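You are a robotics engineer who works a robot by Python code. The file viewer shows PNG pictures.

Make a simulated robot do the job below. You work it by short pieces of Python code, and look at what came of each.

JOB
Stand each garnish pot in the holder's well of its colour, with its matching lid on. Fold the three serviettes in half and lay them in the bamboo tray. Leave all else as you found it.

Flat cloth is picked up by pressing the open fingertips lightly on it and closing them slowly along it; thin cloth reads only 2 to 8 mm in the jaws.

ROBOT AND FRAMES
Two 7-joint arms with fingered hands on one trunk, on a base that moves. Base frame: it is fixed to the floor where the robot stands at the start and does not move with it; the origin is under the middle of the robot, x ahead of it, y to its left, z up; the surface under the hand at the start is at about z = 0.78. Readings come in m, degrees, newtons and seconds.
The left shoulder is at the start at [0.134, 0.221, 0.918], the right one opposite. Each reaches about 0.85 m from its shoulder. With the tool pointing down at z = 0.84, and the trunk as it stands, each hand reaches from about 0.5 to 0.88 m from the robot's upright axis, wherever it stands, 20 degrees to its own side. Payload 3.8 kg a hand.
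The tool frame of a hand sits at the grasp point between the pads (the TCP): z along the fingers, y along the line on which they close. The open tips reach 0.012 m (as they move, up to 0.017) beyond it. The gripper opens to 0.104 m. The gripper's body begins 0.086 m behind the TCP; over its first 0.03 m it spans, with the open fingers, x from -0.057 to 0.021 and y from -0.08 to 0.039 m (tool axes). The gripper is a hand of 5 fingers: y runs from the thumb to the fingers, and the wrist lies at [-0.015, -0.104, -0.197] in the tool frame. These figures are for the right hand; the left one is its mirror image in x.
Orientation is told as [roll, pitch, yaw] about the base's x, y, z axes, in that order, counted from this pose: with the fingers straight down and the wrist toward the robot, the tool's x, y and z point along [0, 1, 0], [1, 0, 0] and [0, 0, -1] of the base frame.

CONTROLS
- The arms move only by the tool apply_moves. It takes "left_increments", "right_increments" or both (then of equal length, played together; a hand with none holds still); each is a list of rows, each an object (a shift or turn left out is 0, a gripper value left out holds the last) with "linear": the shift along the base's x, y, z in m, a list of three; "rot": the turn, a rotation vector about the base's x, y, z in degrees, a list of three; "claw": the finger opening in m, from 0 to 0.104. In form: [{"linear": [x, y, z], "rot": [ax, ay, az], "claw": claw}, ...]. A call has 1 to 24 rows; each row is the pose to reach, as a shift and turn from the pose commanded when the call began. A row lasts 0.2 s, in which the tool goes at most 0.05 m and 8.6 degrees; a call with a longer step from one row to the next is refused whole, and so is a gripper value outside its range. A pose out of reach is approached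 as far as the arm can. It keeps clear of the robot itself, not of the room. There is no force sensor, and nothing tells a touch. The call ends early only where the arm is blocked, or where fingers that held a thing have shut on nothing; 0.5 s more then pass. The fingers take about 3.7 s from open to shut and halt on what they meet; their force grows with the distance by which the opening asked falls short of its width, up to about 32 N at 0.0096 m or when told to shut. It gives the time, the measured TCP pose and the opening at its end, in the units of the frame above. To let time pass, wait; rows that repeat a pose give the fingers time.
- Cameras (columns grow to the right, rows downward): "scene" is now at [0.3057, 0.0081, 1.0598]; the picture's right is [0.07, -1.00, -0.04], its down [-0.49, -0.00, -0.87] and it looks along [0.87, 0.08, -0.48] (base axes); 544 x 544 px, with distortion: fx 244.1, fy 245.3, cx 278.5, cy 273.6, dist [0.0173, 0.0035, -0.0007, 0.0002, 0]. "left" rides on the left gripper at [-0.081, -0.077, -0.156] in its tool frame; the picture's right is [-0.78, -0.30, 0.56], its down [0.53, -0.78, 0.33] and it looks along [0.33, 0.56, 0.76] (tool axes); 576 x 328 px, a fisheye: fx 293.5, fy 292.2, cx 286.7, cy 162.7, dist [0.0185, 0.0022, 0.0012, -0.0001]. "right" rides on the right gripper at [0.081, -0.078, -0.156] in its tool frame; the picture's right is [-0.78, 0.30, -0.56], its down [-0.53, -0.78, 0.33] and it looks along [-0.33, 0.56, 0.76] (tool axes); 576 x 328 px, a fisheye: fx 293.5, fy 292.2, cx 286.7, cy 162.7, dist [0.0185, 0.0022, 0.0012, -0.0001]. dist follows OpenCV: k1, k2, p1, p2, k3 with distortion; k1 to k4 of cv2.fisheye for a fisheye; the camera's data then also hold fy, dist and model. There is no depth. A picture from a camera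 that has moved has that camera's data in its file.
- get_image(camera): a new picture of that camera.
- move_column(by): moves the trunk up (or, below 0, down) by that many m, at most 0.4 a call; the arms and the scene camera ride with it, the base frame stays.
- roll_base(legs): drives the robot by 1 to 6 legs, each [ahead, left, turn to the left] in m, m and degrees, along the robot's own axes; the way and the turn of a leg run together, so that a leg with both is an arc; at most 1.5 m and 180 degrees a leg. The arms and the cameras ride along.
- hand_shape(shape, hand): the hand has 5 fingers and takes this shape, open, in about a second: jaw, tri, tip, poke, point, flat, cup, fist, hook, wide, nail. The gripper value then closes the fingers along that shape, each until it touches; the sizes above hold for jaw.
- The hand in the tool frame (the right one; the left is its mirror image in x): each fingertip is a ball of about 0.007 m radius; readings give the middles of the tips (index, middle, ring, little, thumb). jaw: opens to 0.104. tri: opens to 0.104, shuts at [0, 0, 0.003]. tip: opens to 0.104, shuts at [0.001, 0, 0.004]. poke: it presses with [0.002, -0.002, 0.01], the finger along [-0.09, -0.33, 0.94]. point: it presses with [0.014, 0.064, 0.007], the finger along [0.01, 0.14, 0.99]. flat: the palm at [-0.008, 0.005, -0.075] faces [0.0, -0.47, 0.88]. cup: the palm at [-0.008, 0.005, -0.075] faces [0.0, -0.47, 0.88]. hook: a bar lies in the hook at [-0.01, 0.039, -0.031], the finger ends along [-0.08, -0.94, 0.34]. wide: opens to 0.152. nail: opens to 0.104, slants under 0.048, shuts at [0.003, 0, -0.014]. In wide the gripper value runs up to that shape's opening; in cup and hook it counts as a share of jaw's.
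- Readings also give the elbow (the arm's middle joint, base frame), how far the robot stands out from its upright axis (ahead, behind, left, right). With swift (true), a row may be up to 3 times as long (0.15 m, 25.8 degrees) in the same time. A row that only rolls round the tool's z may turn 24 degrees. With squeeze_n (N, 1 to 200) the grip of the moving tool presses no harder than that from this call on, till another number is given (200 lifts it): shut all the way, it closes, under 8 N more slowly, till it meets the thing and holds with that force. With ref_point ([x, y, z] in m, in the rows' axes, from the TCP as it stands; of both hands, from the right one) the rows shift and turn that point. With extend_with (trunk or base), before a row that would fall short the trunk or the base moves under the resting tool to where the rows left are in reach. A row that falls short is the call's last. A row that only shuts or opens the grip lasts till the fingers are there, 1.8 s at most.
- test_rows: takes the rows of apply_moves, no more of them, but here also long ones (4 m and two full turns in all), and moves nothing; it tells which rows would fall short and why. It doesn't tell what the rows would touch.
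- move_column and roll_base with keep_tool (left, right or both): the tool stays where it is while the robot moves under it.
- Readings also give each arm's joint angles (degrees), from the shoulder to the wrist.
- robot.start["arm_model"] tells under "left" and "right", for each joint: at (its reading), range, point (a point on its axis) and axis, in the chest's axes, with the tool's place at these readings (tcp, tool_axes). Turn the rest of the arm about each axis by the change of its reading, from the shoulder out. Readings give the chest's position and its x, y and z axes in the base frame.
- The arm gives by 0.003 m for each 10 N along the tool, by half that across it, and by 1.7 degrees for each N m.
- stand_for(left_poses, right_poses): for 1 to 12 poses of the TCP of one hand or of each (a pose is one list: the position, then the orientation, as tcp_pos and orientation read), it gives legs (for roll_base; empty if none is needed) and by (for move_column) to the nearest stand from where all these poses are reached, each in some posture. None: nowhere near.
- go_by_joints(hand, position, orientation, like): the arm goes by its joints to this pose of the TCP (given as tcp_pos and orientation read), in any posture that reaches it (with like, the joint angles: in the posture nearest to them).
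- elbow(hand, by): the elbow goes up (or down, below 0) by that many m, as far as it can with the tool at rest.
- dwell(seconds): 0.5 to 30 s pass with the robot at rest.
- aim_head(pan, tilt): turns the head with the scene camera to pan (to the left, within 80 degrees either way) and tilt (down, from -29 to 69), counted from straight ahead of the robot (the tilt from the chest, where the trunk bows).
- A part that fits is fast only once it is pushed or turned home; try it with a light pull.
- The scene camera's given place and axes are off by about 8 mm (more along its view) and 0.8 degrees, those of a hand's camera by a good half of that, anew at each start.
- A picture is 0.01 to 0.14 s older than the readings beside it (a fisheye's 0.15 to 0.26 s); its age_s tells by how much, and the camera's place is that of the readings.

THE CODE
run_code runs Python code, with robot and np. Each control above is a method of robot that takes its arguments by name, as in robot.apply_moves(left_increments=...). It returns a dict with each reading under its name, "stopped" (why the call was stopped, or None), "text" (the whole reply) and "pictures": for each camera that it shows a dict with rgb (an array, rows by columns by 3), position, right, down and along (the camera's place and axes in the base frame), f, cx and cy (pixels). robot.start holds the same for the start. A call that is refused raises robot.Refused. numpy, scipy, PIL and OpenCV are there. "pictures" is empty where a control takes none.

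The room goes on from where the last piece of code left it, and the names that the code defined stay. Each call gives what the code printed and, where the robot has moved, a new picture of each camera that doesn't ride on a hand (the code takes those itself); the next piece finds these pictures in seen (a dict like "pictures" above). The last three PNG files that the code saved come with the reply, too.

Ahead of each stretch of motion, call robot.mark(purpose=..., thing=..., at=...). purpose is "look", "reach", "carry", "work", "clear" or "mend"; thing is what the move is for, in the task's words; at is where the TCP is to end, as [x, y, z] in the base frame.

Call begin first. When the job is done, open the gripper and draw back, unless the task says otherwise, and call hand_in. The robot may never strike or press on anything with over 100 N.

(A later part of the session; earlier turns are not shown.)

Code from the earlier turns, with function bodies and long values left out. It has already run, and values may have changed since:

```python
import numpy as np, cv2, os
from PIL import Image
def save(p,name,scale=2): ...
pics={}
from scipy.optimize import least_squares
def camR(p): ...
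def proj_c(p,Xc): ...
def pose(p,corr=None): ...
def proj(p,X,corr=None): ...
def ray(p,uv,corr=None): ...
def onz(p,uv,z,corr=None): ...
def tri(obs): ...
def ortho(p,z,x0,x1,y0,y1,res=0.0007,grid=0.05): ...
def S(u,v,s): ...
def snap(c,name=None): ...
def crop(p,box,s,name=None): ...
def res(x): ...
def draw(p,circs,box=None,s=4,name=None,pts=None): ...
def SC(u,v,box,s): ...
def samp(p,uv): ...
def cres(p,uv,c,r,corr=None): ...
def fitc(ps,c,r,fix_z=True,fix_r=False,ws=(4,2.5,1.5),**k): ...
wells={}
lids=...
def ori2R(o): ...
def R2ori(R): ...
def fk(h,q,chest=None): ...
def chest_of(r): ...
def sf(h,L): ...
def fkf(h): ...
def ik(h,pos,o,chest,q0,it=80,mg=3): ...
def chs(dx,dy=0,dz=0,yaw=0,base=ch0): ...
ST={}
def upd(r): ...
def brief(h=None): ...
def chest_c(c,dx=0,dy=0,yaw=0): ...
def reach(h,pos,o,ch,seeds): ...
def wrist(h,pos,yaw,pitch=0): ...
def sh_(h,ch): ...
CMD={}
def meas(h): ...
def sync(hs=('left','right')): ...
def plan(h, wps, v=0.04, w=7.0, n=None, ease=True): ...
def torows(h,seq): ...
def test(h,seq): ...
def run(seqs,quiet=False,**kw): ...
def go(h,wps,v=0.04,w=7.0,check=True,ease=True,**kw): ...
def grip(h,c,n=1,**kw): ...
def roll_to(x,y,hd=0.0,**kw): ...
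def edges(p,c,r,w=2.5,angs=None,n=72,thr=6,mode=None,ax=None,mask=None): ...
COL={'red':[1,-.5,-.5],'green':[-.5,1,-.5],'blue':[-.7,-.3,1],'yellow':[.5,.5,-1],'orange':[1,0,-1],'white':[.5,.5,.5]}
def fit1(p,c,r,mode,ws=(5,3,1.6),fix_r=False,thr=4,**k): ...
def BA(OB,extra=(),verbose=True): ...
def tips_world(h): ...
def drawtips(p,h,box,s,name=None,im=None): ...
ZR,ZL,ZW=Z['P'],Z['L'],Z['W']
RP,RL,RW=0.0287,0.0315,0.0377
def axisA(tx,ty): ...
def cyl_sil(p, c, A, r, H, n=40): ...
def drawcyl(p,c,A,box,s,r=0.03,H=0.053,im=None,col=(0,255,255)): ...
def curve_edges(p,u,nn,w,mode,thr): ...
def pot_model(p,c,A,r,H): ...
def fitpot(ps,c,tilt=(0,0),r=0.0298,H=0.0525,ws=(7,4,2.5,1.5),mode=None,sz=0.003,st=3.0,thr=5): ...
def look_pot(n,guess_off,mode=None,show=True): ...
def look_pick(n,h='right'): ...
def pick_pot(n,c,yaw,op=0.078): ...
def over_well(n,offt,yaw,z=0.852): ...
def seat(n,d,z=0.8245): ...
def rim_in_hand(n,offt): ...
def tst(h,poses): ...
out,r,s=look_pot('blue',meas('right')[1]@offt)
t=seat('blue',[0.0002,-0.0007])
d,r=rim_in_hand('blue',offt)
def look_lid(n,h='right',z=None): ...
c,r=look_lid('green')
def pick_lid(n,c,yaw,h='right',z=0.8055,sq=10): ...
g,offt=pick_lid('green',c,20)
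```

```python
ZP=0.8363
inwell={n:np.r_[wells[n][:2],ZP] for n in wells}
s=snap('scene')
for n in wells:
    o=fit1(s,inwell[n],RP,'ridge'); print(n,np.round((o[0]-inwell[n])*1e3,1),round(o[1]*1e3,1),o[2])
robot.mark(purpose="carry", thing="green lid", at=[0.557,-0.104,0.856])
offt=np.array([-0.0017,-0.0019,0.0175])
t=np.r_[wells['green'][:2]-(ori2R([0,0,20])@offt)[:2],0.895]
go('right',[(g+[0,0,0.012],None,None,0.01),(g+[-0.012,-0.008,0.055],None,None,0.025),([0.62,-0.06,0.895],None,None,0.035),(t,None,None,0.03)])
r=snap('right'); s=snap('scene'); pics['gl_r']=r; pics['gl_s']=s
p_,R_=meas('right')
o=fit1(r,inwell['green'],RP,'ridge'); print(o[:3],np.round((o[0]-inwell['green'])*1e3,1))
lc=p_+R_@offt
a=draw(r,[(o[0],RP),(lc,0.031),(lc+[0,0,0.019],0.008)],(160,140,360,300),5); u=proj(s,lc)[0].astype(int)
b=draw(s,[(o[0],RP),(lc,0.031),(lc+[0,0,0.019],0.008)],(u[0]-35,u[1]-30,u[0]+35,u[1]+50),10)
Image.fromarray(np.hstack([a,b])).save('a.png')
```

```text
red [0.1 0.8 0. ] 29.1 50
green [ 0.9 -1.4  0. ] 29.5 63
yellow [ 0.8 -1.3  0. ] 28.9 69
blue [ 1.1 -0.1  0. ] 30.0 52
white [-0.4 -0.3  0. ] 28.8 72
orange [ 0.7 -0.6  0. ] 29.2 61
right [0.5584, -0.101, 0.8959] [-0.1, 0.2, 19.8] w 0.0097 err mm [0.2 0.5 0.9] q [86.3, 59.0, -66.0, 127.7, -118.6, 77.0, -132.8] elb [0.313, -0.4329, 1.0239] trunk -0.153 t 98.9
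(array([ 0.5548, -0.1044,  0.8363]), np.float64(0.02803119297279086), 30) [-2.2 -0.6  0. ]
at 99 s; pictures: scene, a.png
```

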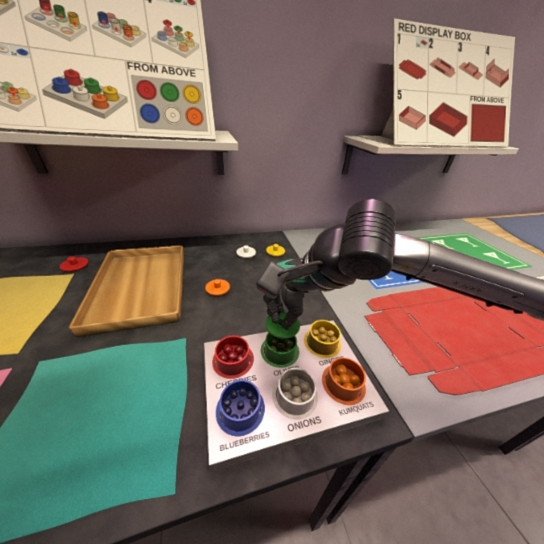

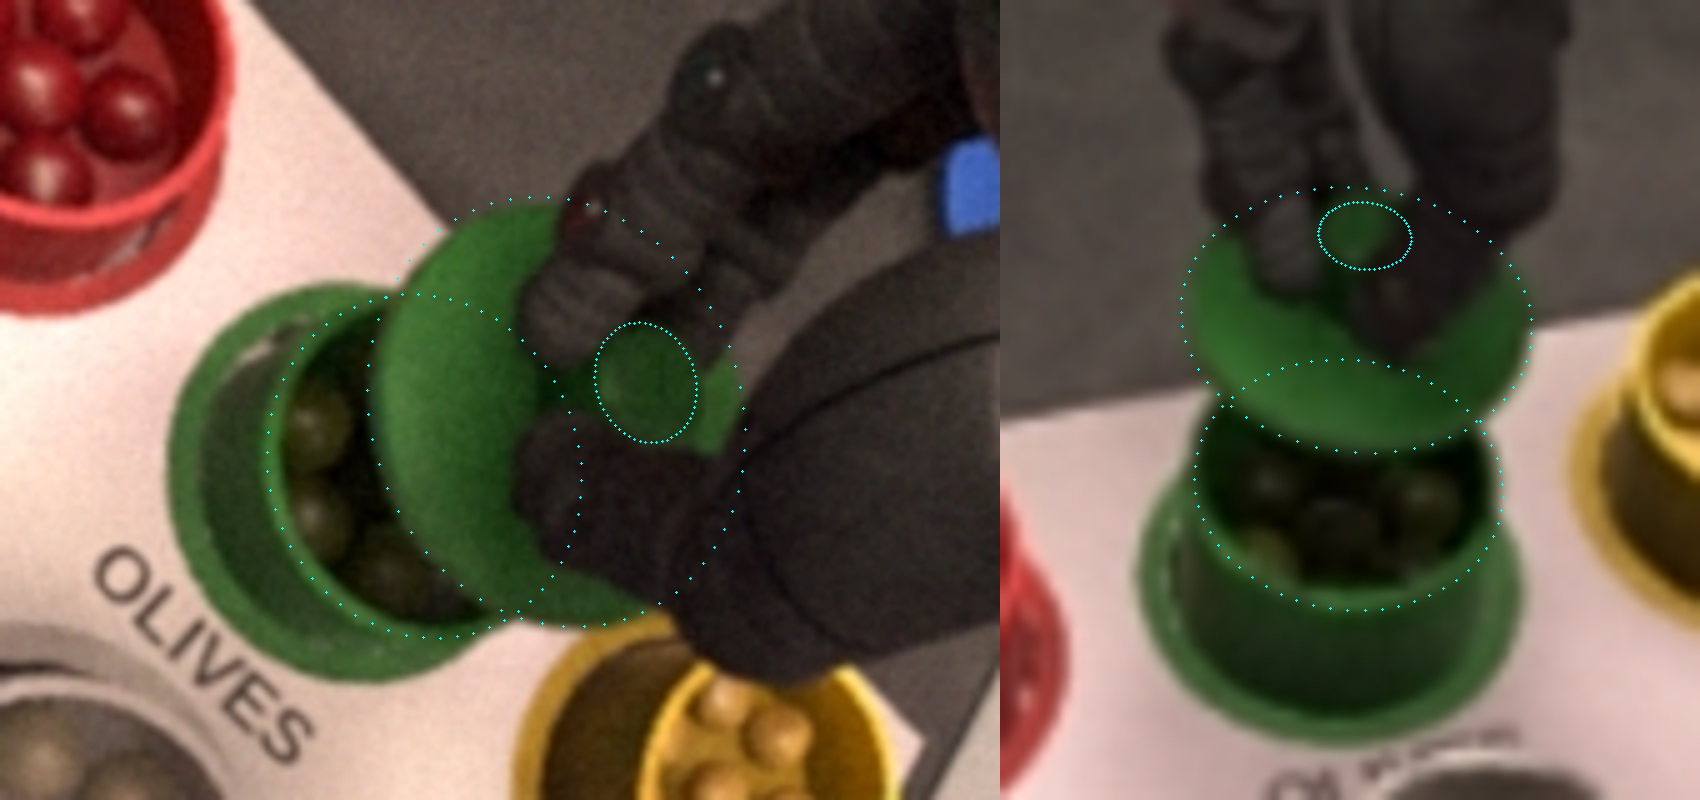

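```python
def fit_ring(ps,c,r,mode,angs=None,sz=0.002,st=None,ws=(4,2.5,1.5),thr=3,fit_r=False):
    x=np.r_[c,0,0,r].astype(float); c0=np.array(c,float)
    for w in ws:
        D=[]
        for p in ps:
            t_=pose(p)[1]; a0=np.arctan2(t_[1]-c0[1],t_[0]-c0[0]); a=a0+np.radians(np.linspace(-180,175,72) if angs is None else angs)
            A=axisA(*x[3:5]); N=np.c_[np.cos(a),np.sin(a),0*a]; T=np.c_[-np.sin(a),np.cos(a),0*a]; X=x[5]*N
            u=proj(p,x[:3]+X@A.T); t=proj(p,x[:3]+(X+1e-4*T)@A.T)-u; t/=np.linalg.norm(t,axis=1)[:,None]; nn=np.c_[t[:,1],-t[:,0]]
            nn*=np.sign(((proj(p,x[:3]+(X+1e-4*N)@A.T)-u)*nn).sum(1))[:,None]
            e,ok=curve_edges(p,u,nn,max(1.2,w*(0.6 if p['cam']=='scene' else 1)),mode,thr); D.append((p,N[ok],e[ok],nn[ok]))
        def f(x):
            A=axisA(*x[3:5]); return np.concatenate([((proj(p,x[:3]+x[5]*N@A.T)-e)*nn).sum(1) for p,N,e,nn in D if len(N)]+[[(x[2]-c0[2])/sz*0.4,(x[5]-r)/(0.002 if fit_r else 1e-5)*0.4],x[3:5]/np.radians(st or 0.01)*0.4])
        n=sum(len(d[1]) for d in D)
        def loss(z):
            rho=np.array([np.log1p(z),1/(1+z),-1/(1+z)**2]); rho[:,n:]=np.array([z[n:],np.ones(4),np.zeros(4)]); return rho
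        so=least_squares(f,x,x_scale=[.001,.001,.001,.02,.02,.001],loss=loss,f_scale=max(0.35,w/4)); x=so.x
    return x,int((np.abs(so.fun[:n])<0.5).sum()),n,D
def show_fit(tag,x,ref,n1,n2): print(tag,np.round((x[:3]-ref)*1e3,1),'tilt',np.round(np.degrees(axisA(*x[3:5])[:2,2]),1),'r %.1f'%(x[5]*1e3),n1,n2)
lt=p_+R_@np.array([-0.0017,-0.0019,0.0153])
m=-np.array(COL['green'])
for nm,ps,kw in(('hand',[r],dict(sz=0.0001)),('scene',[s],dict(sz=0.0001)),('hand r',[r],dict(sz=0.0001,fit_r=True)),('both',[r,s],dict(sz=0.003,st=3,fit_r=True))):
    x,n1,n2,D=fit_ring(ps,lt,0.0307,m,**kw); show_fit('lid '+nm,x,inwell['green'],n1,n2)
xl=x;Dl=D
for nm,ps,kw in(('hand',[r],dict(sz=0.0001)),('scene',[s],dict(sz=0.0001)),('both',[r,s],dict(sz=0.003))):
    x,n1,n2,D=fit_ring(ps,inwell['green'],0.0285,'ridge',angs=np.linspace(-80,80,40),**kw); show_fit('pot '+nm,x,inwell['green'],n1,n2)
for p in(r,s):
    o=fit1(p,wells['green'],RW,m,fix_r=True); print('ring',p['cam'],np.round((o[0]-wells['green'])*1e3,1),o[2])
for n in['red','white','yellow']:
    o=fit1(r,inwell[n],RP,'ridge'); 
    if o: print(n,np.round((o[0]-inwell[n])*1e3,1),round(o[1]*1e3,1),o[2])
a=draw(r,[(x[:3],x[5]),(xl[:3],xl[5])],(160,140,360,300),5,pts=np.r_[Dl[0][2],D[0][2]]); u=proj(s,lc)[0].astype(int)
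b=draw(s,[(x[:3],x[5]),(xl[:3],xl[5])],(u[0]-35,u[1]-30,u[0]+35,u[1]+50),10,pts=np.r_[Dl[1][2],D[1][2]])
Image.fromarray(np.hstack([a,b])).save('a.png')
```

```text
lid hand [-0.7 -0.5 44.3] tilt [-0.  0.] r 30.7 25 33
lid scene [-1.2  0.1 44.3] tilt [-0. -0.] r 30.7 44 55
lid hand r [-1.2  0.3 44.3] tilt [-0. -0.] r 30.0 30 41
lid both [-0.3 -0.1 42.8] tilt [-1.3 -1.7] r 30.3 85 97
pot hand [-1.7 -0.9 -0. ] tilt [-0.  0.] r 28.5 34 38
pot scene [-0.3 -0.3  0. ] tilt [ 0. -0.] r 28.5 33 33
pot both [-2.6 -0.1  3. ] tilt [-0.  0.] r 28.5 62 70
ring right [-0.2 -1.1  0. ] 40
ring scene [0.9 0.1 0. ] 50
red [-0.8  0.6  0. ] 29.7 52
white [-1.6 -0.6  0. ] 28.4 41
yellow [-0.6 -1.5  0. ] 28.9 42
at 99 s; pictures: a.png
```

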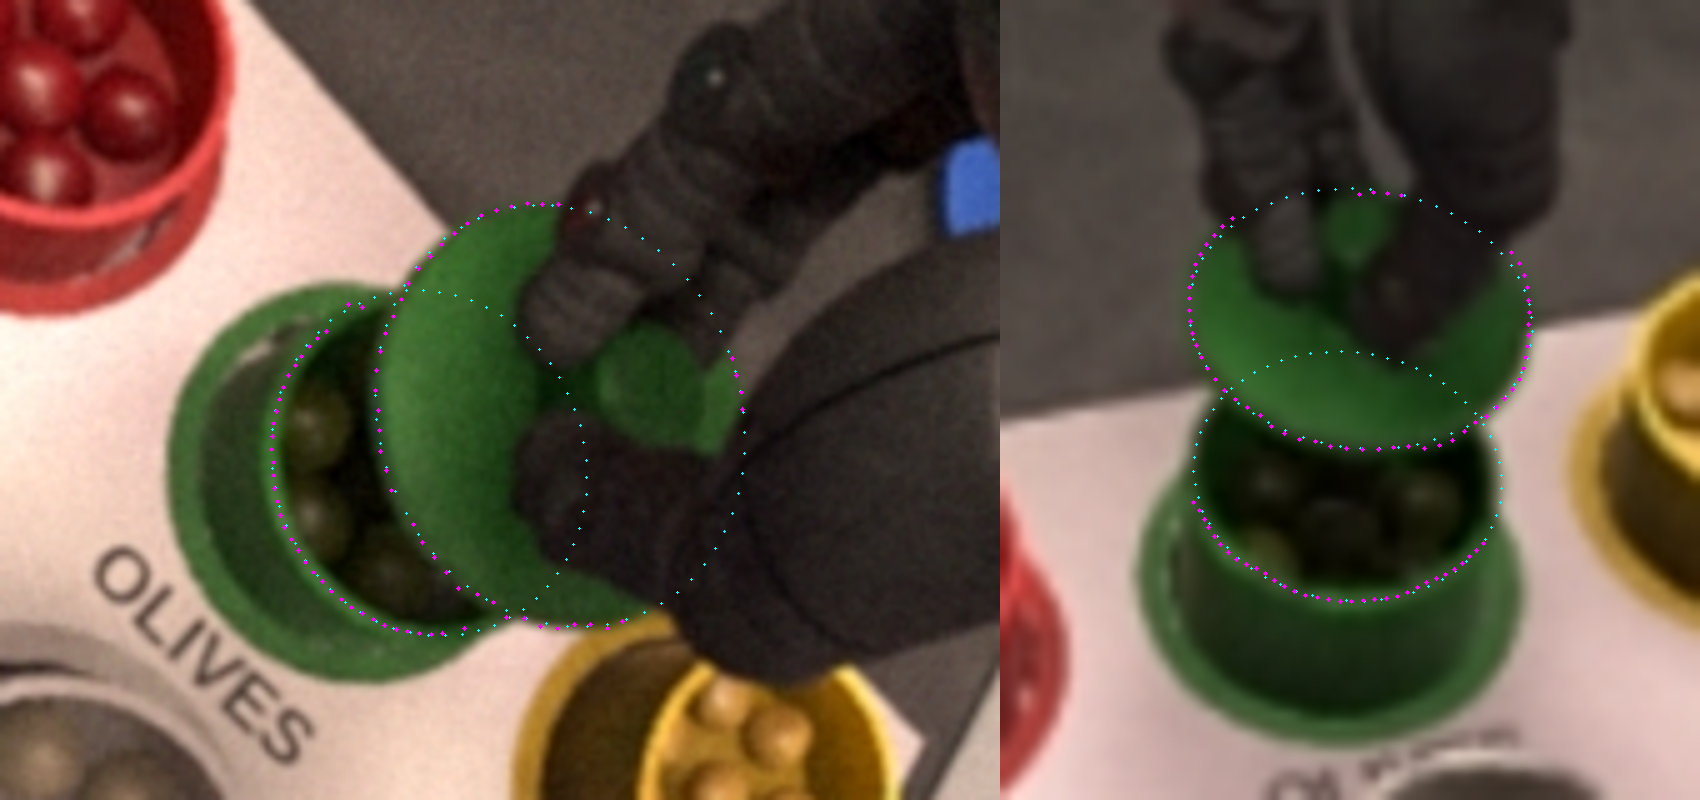

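```python
def look_fit(n,lid_tool,h='right',show=True):
    r=snap(h); s=snap('scene'); p_,R_=meas(h); lt=p_+R_@lid_tool; m=-np.array(COL[n]) if n!='white' else None; res_={}
    for p in(r,s):
        xl,n1,n2,Dl=fit_ring([p],lt,0.0304,m,sz=0.0001)
        xp,n3,n4,Dp=fit_ring([p],inwell[n],0.0285,'ridge',angs=np.linspace(-70,70,40),sz=0.0001,ws=(3,2,1.3))
        print(p['cam'],'lid',np.round((xl[:3]-inwell[n])*1e3,1),n1,'pot',np.round((xp[:2]-inwell[n][:2])*1e3,1),n3,'lid-pot',np.round((xl-xp)[:2]*1e3,1))
        u=proj(p,(lt+inwell[n])/2)[0].astype(int); hw,sc=(40,9) if p['cam']=='scene' else (80,4.5)
        res_[p['cam']]=(xl,xp,draw(p,[(xp[:3],xp[5]),(xl[:3],xl[5])],(u[0]-hw,u[1]-hw,u[0]+hw,u[1]+hw),sc,pts=np.r_[Dl[0][2],Dp[0][2]]))
    x,n1,n2,D=fit_ring([r,s],lt,0.0304,m,sz=0.003,st=4); show_fit('lid both',x,inwell[n],n1,n2)
    Image.fromarray(np.hstack([v[2] for v in res_.values()])).save('a.png'); return res_,r,s
lid_tool=np.array([-0.0017,-0.0019,0.016])
p,R=CMD['right']
go('right',[(np.r_[p[:2]+[0,-0.0006],0.8645],None,None,0.014)])
o_,r,s=look_fit('green',lid_tool)
```

```text
right [0.5583, -0.1017, 0.8657] [-0.1, 0.3, 19.9] w 0.0097 err mm [0.1 0.4 1.2] q [83.0, 59.7, -68.1, 127.9, -122.7, 73.8, -132.1] elb [0.307, -0.435, 1.015] trunk -0.153 t 100.2
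right lid [-0.7 -1.4 13.4] 23 pot [-1.  -0.7] 23 lid-pot [ 0.4 -0.7]
scene lid [-0.2 -0.9 13.4] 48 pot [-1.3 -0.5] 25 lid-pot [ 1.1 -0.4]
lid both [-0.2 -1.5 13. ] tilt [-1.5 -0.4] r 30.4 74 89
at 100 s; pictures: scene, a.png
```

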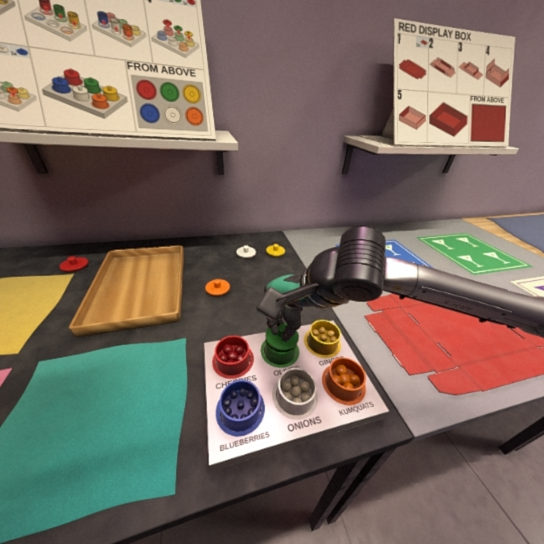

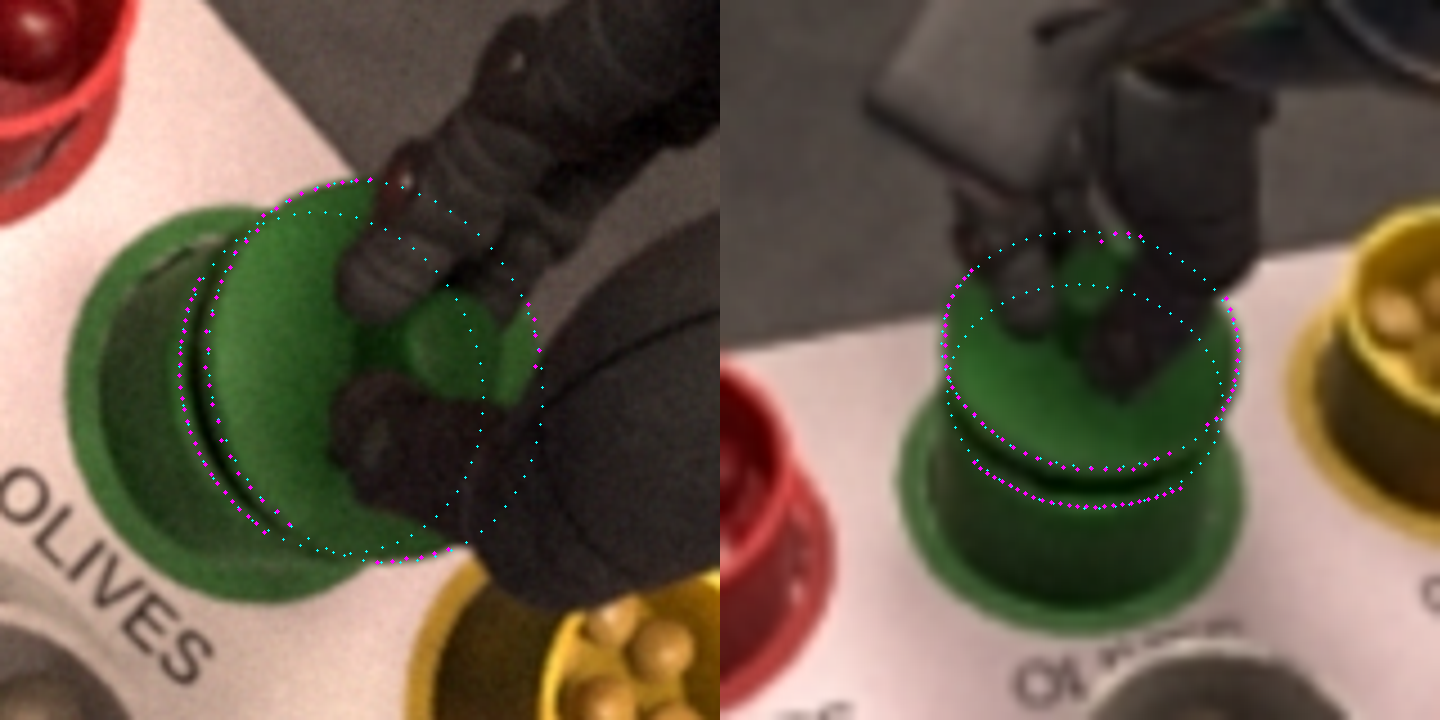

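```python
p,R=CMD['right']; t=p[:2]+[-0.0003,0.0004]
robot.mark(purpose="work", thing="green lid (press home)", at=[t[0],t[1],0.855])
go('right',[(np.r_[t,0.8515],None,None,0.003)],ease=False)
o_,r,s=look_fit('green',lid_tool); print(ST['right_fingertips'])
```

```text
right [0.558, -0.1015, 0.8563] [-0.2, 0.1, 19.8] w 0.0085 err mm [0.1 0.2 4.8] q [81.8, 59.8, -68.9, 127.9, -124.5, 72.7, -131.7] elb [0.306, -0.435, 1.0111] trunk -0.153 t 101.7
right lid [-0.5 -1.3  4. ] 28 pot [ 1.4 -1.9] 24 lid-pot [-1.9  0.6]
scene lid [-1.4 -0.9  4. ] 37 pot [ 1.8 -4.4] 24 lid-pot [-3.2  3.5]
lid both [ 0.5 -1.6  2.9] tilt [-2.4  0.9] r 30.4 67 80
[[0.0079, 0.0044, 0.0036], [-0.009, 0.0123, 0.003], [-0.0251, -0.005, -0.0656], [-0.0373, -0.0051, -0.0719], [-0.0008, -0.0136, 0.0028]]
at 102 s; pictures: scene, a.png
```

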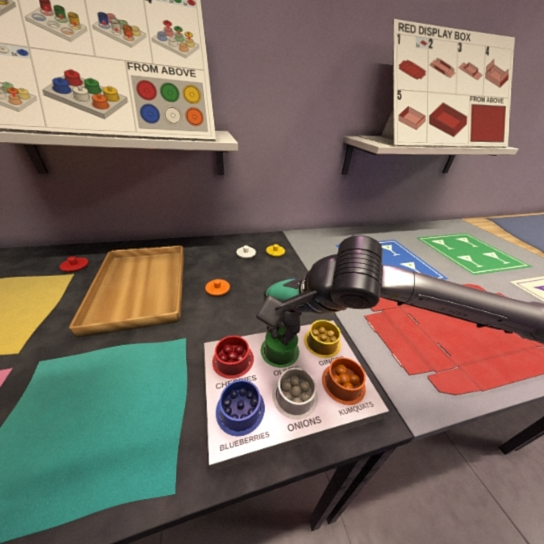

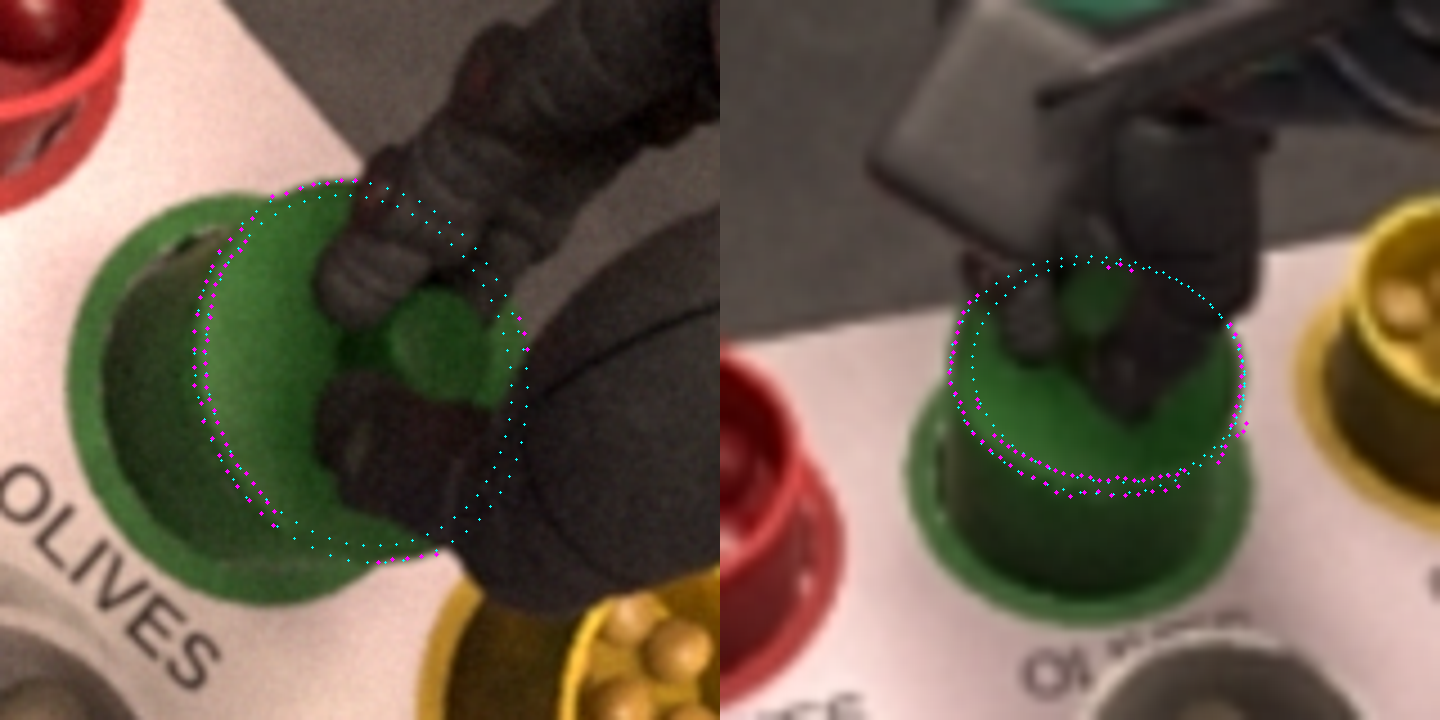

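```python
go('right',[(np.r_[t,0.8475],None,None,0.002)],ease=False)
rA=snap('right'); sA=snap('scene')
go('right',[(np.r_[t,0.8595],None,None,0.004)],ease=False)
rB=snap('right'); sB=snap('scene'); print(ST['right_fingertips'])
u=proj(sA,inwell['green'])[0].astype(int); b2=(u[0]-35,u[1]-30,u[0]+35,u[1]+40)
Image.fromarray(np.vstack([np.hstack([np.array(crop(x,(190,160,330,300),5)) for x in(rA,rB)]),np.hstack([np.array(crop(x,b2,10)) for x in(sA,sB)])])).save('a.png')
```

```text
right [0.5582, -0.1013, 0.8558] [-0.2, -0.1, 19.8] w 0.0085 err mm [0.3 0.4 8.3] q [81.7, 59.7, -68.9, 127.8, -124.8, 72.5, -131.7] elb [0.306, -0.435, 1.0111] trunk -0.153 t 102.6
right [0.5583, -0.1014, 0.8609] [-0.1, 0.3, 19.9] w 0.0098 err mm [0.4 0.3 1.4] q [82.3, 59.6, -68.4, 127.9, -123.6, 73.4, -131.9] elb [0.307, -0.435, 1.0119] trunk -0.153 t 103.9
[[0.0079, 0.0057, 0.003], [-0.0099, 0.012, 0.0034], [-0.0251, -0.005, -0.0656], [-0.0373, -0.0051, -0.0719], [-0.0008, -0.0136, 0.0028]]
at 104 s; pictures: scene, a.png
```

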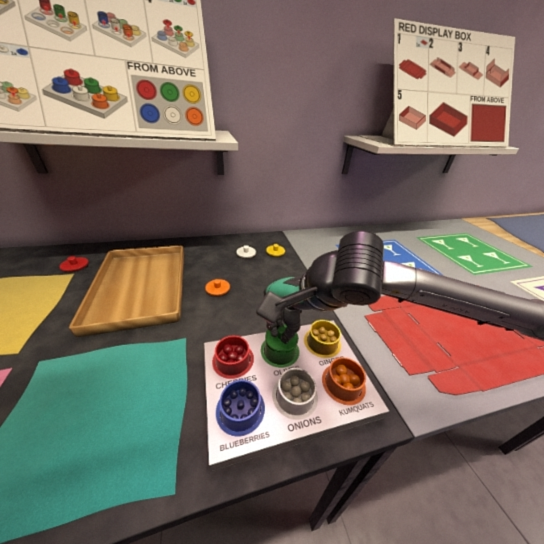

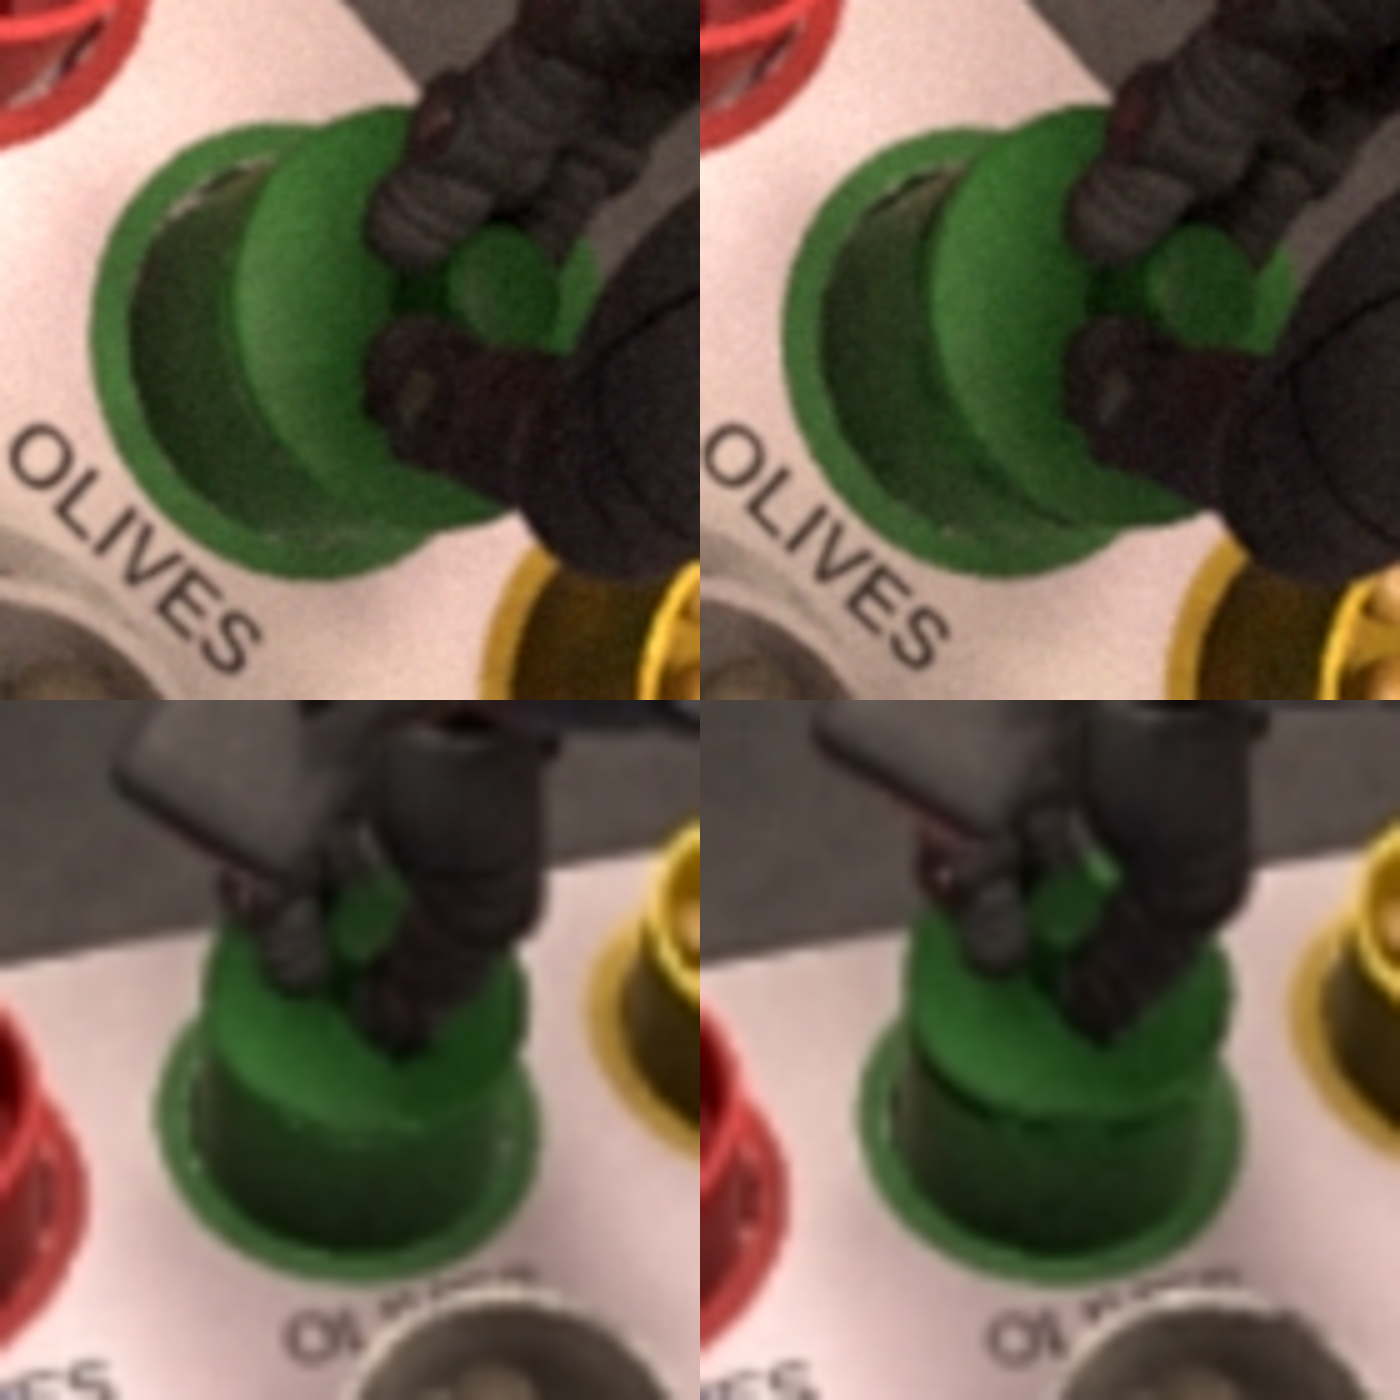

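```python
go('right',[(np.r_[t,0.854],None,None,0.003)],ease=False)
robot.mark(purpose="clear", thing="green lid", at=[0.60,-0.13,0.91])
grip('right',0.034)
go('right',[(np.r_[t,0.878],None,0.036,0.02),([0.68,-0.17,0.905],[0,0,5],0.038,0.04)])
s=snap('scene'); r=snap('right')
x,n1,n2,D=fit_ring([s,r],inwell['green']+[0,0,0.004],0.0304,-np.array(COL['green']),sz=0.003,st=4); show_fit('lid',x,inwell['green'],n1,n2)
crop(s,(190,300,400,470),6,'a.png')
for n in ['red','yellow','white','orange','blue']:
    x,n1,n2,D=fit_ring([s],inwell[n],0.0285,'ridge',sz=0.0001); show_fit(n,x,inwell[n],n1,n2)
```

```text
right [0.5585, -0.1012, 0.8565] [-0.2, 0.2, 19.8] w 0.0093 err mm [0.6 0.5 2.5] q [81.9, 59.7, -68.7, 127.8, -124.3, 72.9, -131.8] elb [0.306, -0.435, 1.0111] trunk -0.153 t 104.6
right [0.5587, -0.101, 0.8563] [-0.1, 0.2, 19.9] w 0.0324 err mm [0.8 0.7 2.3] q [81.8, 59.6, -68.7, 127.8, -124.3, 72.9, -131.8] elb [0.306, -0.435, 1.0111] trunk -0.153 t 106.4
right [0.6804, -0.1699, 0.9063] [0.1, 0.3, 5.1] w 0.0356 err mm [0.4 0.1 1.3] q [89.0, 51.7, -65.2, 101.6, -120.8, 76.8, -137.9] elb [0.3421, -0.409, 1.0249] trunk -0.153 t 108.3
lid [ 3.9 -1.5  0.3] tilt [-4.5  0.4] r 30.4 85 100
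red [-0.2  1.   0. ] tilt [-0.  0.] r 28.5 47 50
yellow [ 0.7 -1.4  0. ] tilt [-0.  0.] r 28.5 62 72
white [-0.6 -0.2  0. ] tilt [-0.  0.] r 28.5 72 72
orange [0.1 0.  0. ] tilt [-0.  0.] r 28.5 46 59
blue [-0.7  0.1  0. ] tilt [-0.  0.] r 28.5 41 48
at 108 s; pictures: scene, a.png
```

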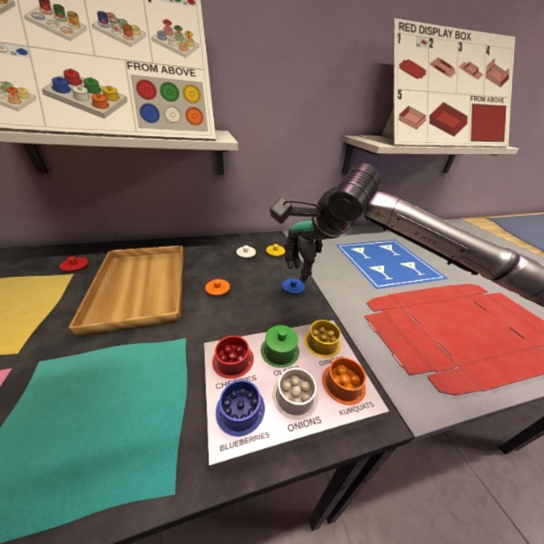

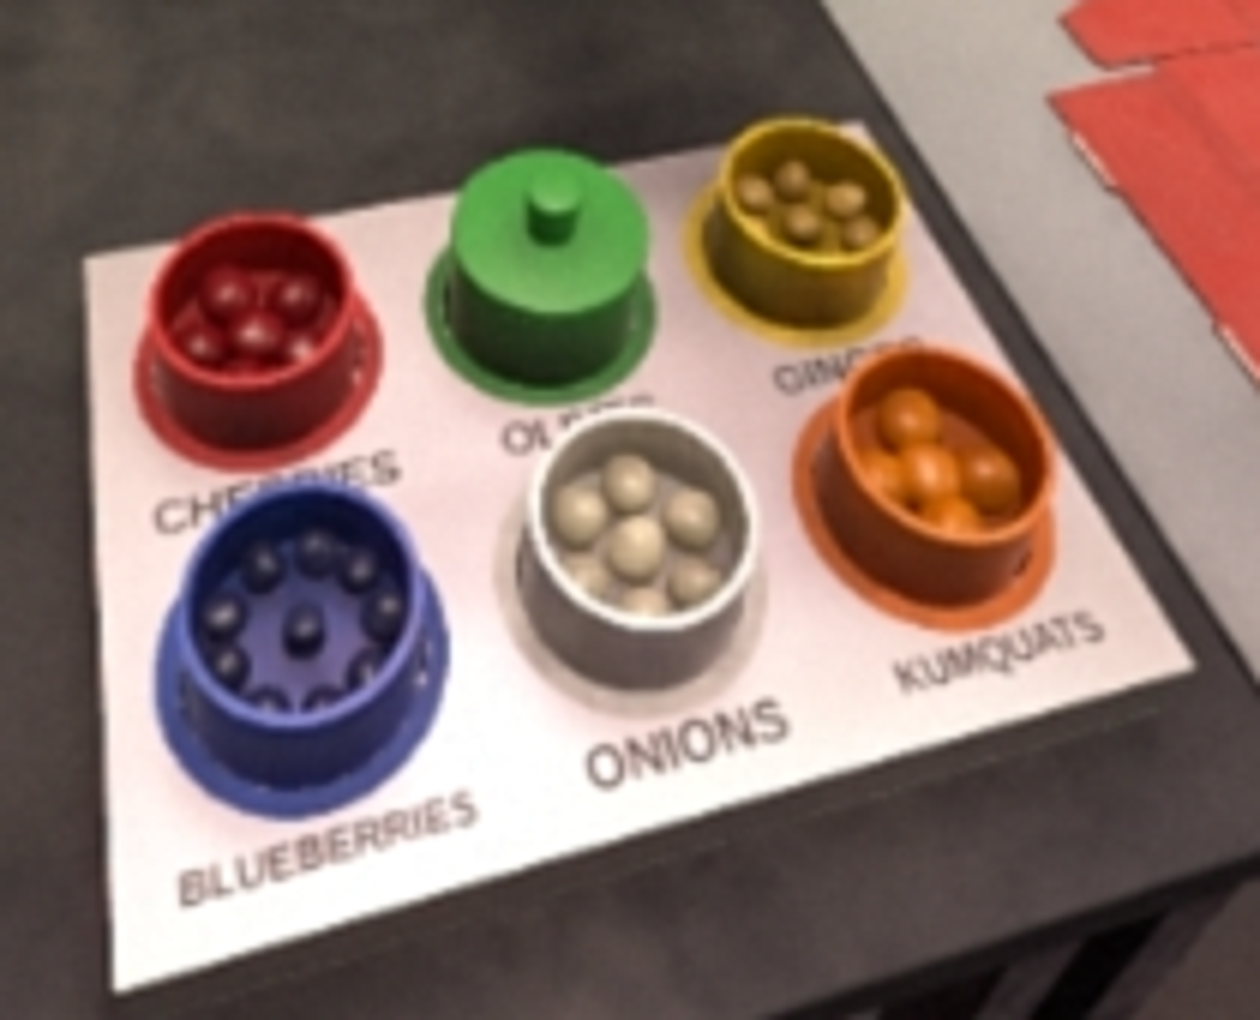

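```python
robot.mark(purpose="reach", thing="yellow lid and red lid", at=[0.958,-0.193,0.806])
upd(robot.hand_shape(shape='tri',hand='left')); ST['left_claw']=ST['left_grip_width']
roll_to(0.205,0.042)
wl=[([0.76,0.235,0.99],[0,0,0],0.075),([0.88,0.32,0.875],[0,0,4],0.048),([0.957,0.378,0.832],[0,0,6],0.036,0.025)]
wr=[([0.93,-0.185,0.86],[0,0,-6],0.036,0.03),([0.958,-0.193,0.832],[0,0,-8],0.036,0.02)]
sl=plan('left',wl); sr=plan('right',wr,n=len(sl)); test('left',sl); test('right',sr)
def sim(h,seq):
    ch=chest_of(ST); q=np.array(ST[h+'_joint angles']); out=[]
    for p,R,c in seq:
        q,e,pts=ik(h,p,R2ori(R),ch,q,mg=0); s_,w_=pts[1],pts[5]; ax=(w_-s_)/np.linalg.norm(w_-s_); cc=s_+ax*((pts[3]-s_)@ax); rad=np.linalg.norm(pts[3]-cc)
        out.append((round(pts[3][1],3),round(cc[1]+rad*np.sqrt(1-ax[1]**2),3),round(e,3)))
    return out
print(sim('left',sl))
```

```text
left [0.6231, 0.2416, 1.134] [0.4, 0.3, 0.5] w 0.1021 tri q [113.4, 56.2, -46.3, 121.7, 87.6, -115.4, 59.1] elb [0.4588, 0.4949, 1.1151]
right [0.8269, -0.1505, 0.9072] [0.1, 0.1, 5.2] w 0.0356 tri q [89.0, 51.9, -65.2, 101.9, -121.0, 76.8, -137.8] elb [0.489, -0.3899, 1.0261]
base [0.2078, 0.0461, 0.5] chest [0.2486, 0.0415, 1.0744] pitch 13.8 trunk [-0.153, 0.304] out [0.68, 0.37, 0.53, 0.51] t 111.2 stopped None
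every row is in reach
every row is in reach
[(np.float64(0.497), np.float64(0.514), np.float64(0.0)), (np.float64(0.498), np.float64(0.513), np.float64(0.0)), (np.float64(0.498), np.float64(0.511), np.float64(0.0)), (np.float64(0.495), np.float64(0.507), np.float64(0.0)), (np.float64(0.491), np.float64(0.502), np.float64(0.0)), (np.float64(0.486), np.float64(0.496), np.float64(0.0)), (np.float64(0.485), np.float64(0.493), np.float64(0.0)), (np.float64(0.484), np.float64(0.491), np.float64(0.0)), (np.float64(0.481), np.float64(0.488), np.float64(0.0)), (np.float64(0.475), np.float64(0.482), np.float64(0.0)), (np.float64(0.466), np.float64(0.473), np.float64(0.0)), (np.float64(0.456), np.float64(0.463), np.float64(0.0)), (np.float64(0.444), np.float64(0.451), np.float64(0.0)), (np.float64(0.43), np.float64(0.437), np.float64(0.0)), (np.float64(0.424), np.float64(0.43), np.float64(0.0))]
at 111 s; pictures: scene
```

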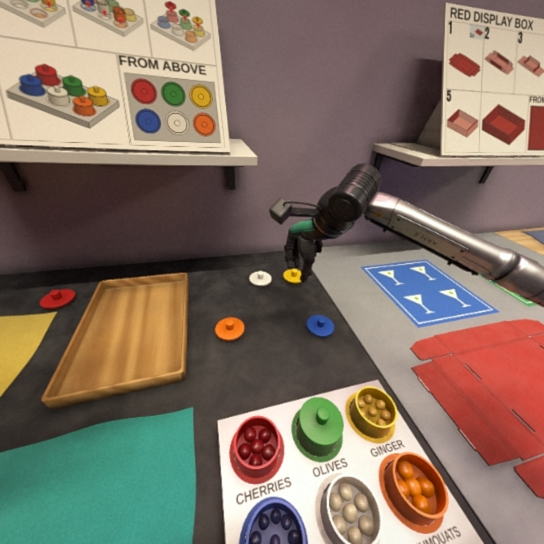

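```python
run({'left':sl,'right':sr})
cy,r=look_lid('yellow'); os.replace('a.png','b.png'); Image.open('b.png').save('b.png')
cr,l=look_lid('red','left'); print(ST['stands out'],ST['left_fingertips'])
```

```text
left [0.9577, 0.3787, 0.8309] [-0.3, -0.1, 5.8] w 0.0337 err mm [ 0.7  0.7 -1.1] q [91.3, 39.1, -72.2, 53.9, 63.6, -57.2, 22.0] elb [0.525, 0.4271, 1.023] trunk -0.153 t 114.8
right [0.9588, -0.1924, 0.8311] [0.0, 0.1, -7.9] w 0.0348 err mm [ 0.8  0.6 -0.9] q [89.2, 32.4, -69.6, 60.6, -128.5, 64.3, -142.2] elb [0.5461, -0.31, 1.011] trunk -0.153 t 114.8
yellow (array([ 0.958 , -0.1925,  0.7889]), np.float64(0.03140294490801801), 59) [1.7 0.3 0. ]
red (array([0.9579, 0.3736, 0.7889]), np.float64(0.030913767956358144), 63) [ 0.6 -4.   0. ]
[0.81, 0.37, 0.45, 0.43] [[-0.0079, 0.0258, 0.0045], [0.0082, 0.0246, 0.0037], [0.0246, -0.0065, -0.0554], [0.0354, -0.0079, -0.0619], [0.0, -0.0256, 0.0032]]
at 115 s; pictures: scene, b.png, a.png
```

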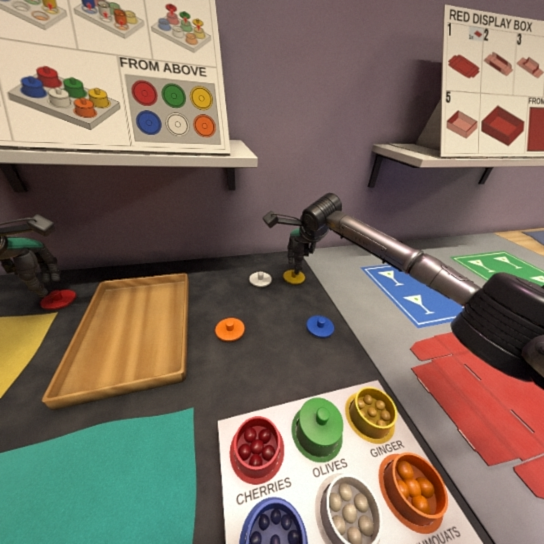

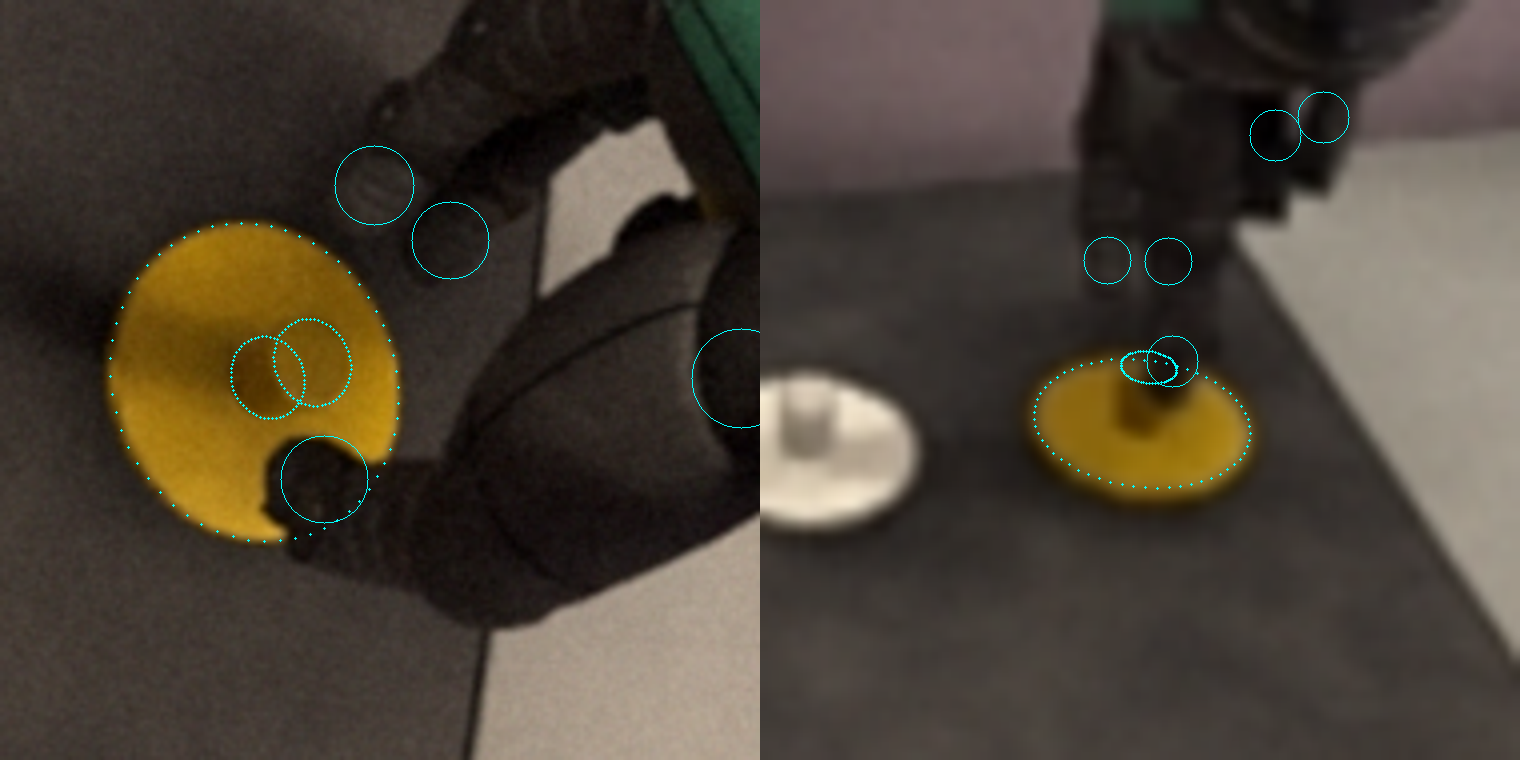

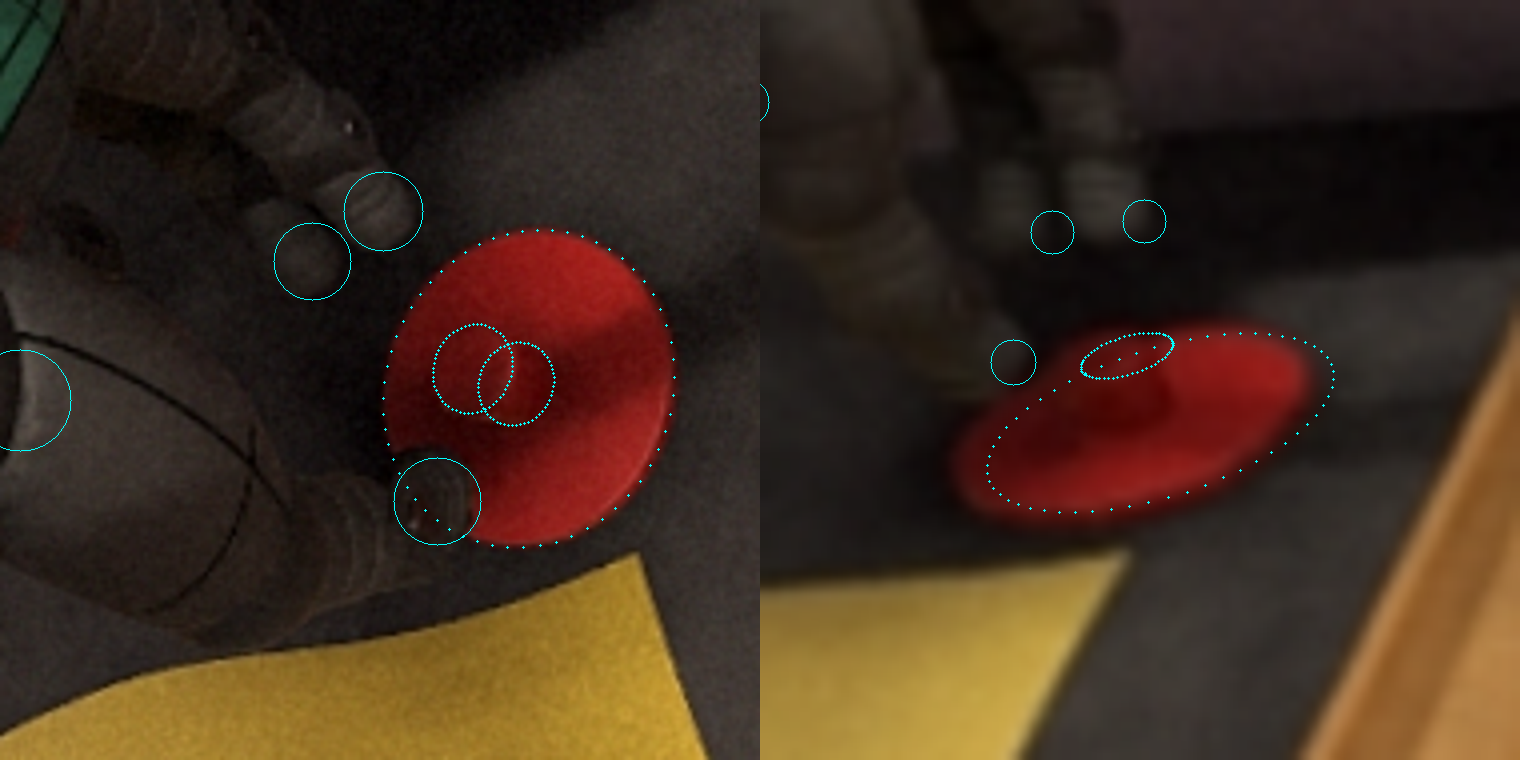

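```python
sync()
gy=np.r_[cy[:2],0.8058]-ori2R([0,0,-8])@[-0.0012,-0.0005,0]
gr=np.r_[cr[:2],0.8058]+ori2R([0,0,6])@[-0.0025,-0.0025,0]-ori2R([0,0,6])@[0.0012,-0.0005,0]
sr=plan('right',[(gy+[0,0,0.010],[0,0,-8],0.033,0.012),(gy,None,0.031,0.007)],ease=False,n=4)
sl=plan('left',[(gr+[0,0,0.010],[0,0,6],0.033,0.012),(gr,None,0.031,0.007)],ease=False,n=4)
run({'left':sl,'right':sr})
r=snap('right'); l=snap('left')
def mirror_show(r,l,name='a.png'):
    a=np.array(crop(r,(200,140,350,290),5)); b=np.array(crop(l,(224,140,374,290),5))[:,::-1]
    f=lambda x:(255*(x/255.)**0.65).astype(np.uint8)
    Image.fromarray(np.hstack([f(a),f(b)])).save(name)
mirror_show(r,l)
```

```text
left [0.9562, 0.3697, 0.8061] [0.3, 0.2, 6.3] w 0.031 err mm [-0.1 -0.1  0.3] q [89.2, 38.0, -72.9, 54.0, 61.3, -55.7, 24.7] elb [0.526, 0.4229, 1.013] trunk -0.153 t 116.2
right [0.9584, -0.1911, 0.8066] [0.0, 0.0, -7.9] w 0.0304 err mm [-0.3  0.3  0.8] q [87.3, 32.0, -70.4, 59.8, -129.5, 61.7, -141.2] elb [0.5451, -0.3081, 1.0011] trunk -0.153 t 116.2
at 116 s; pictures: scene, a.png
```

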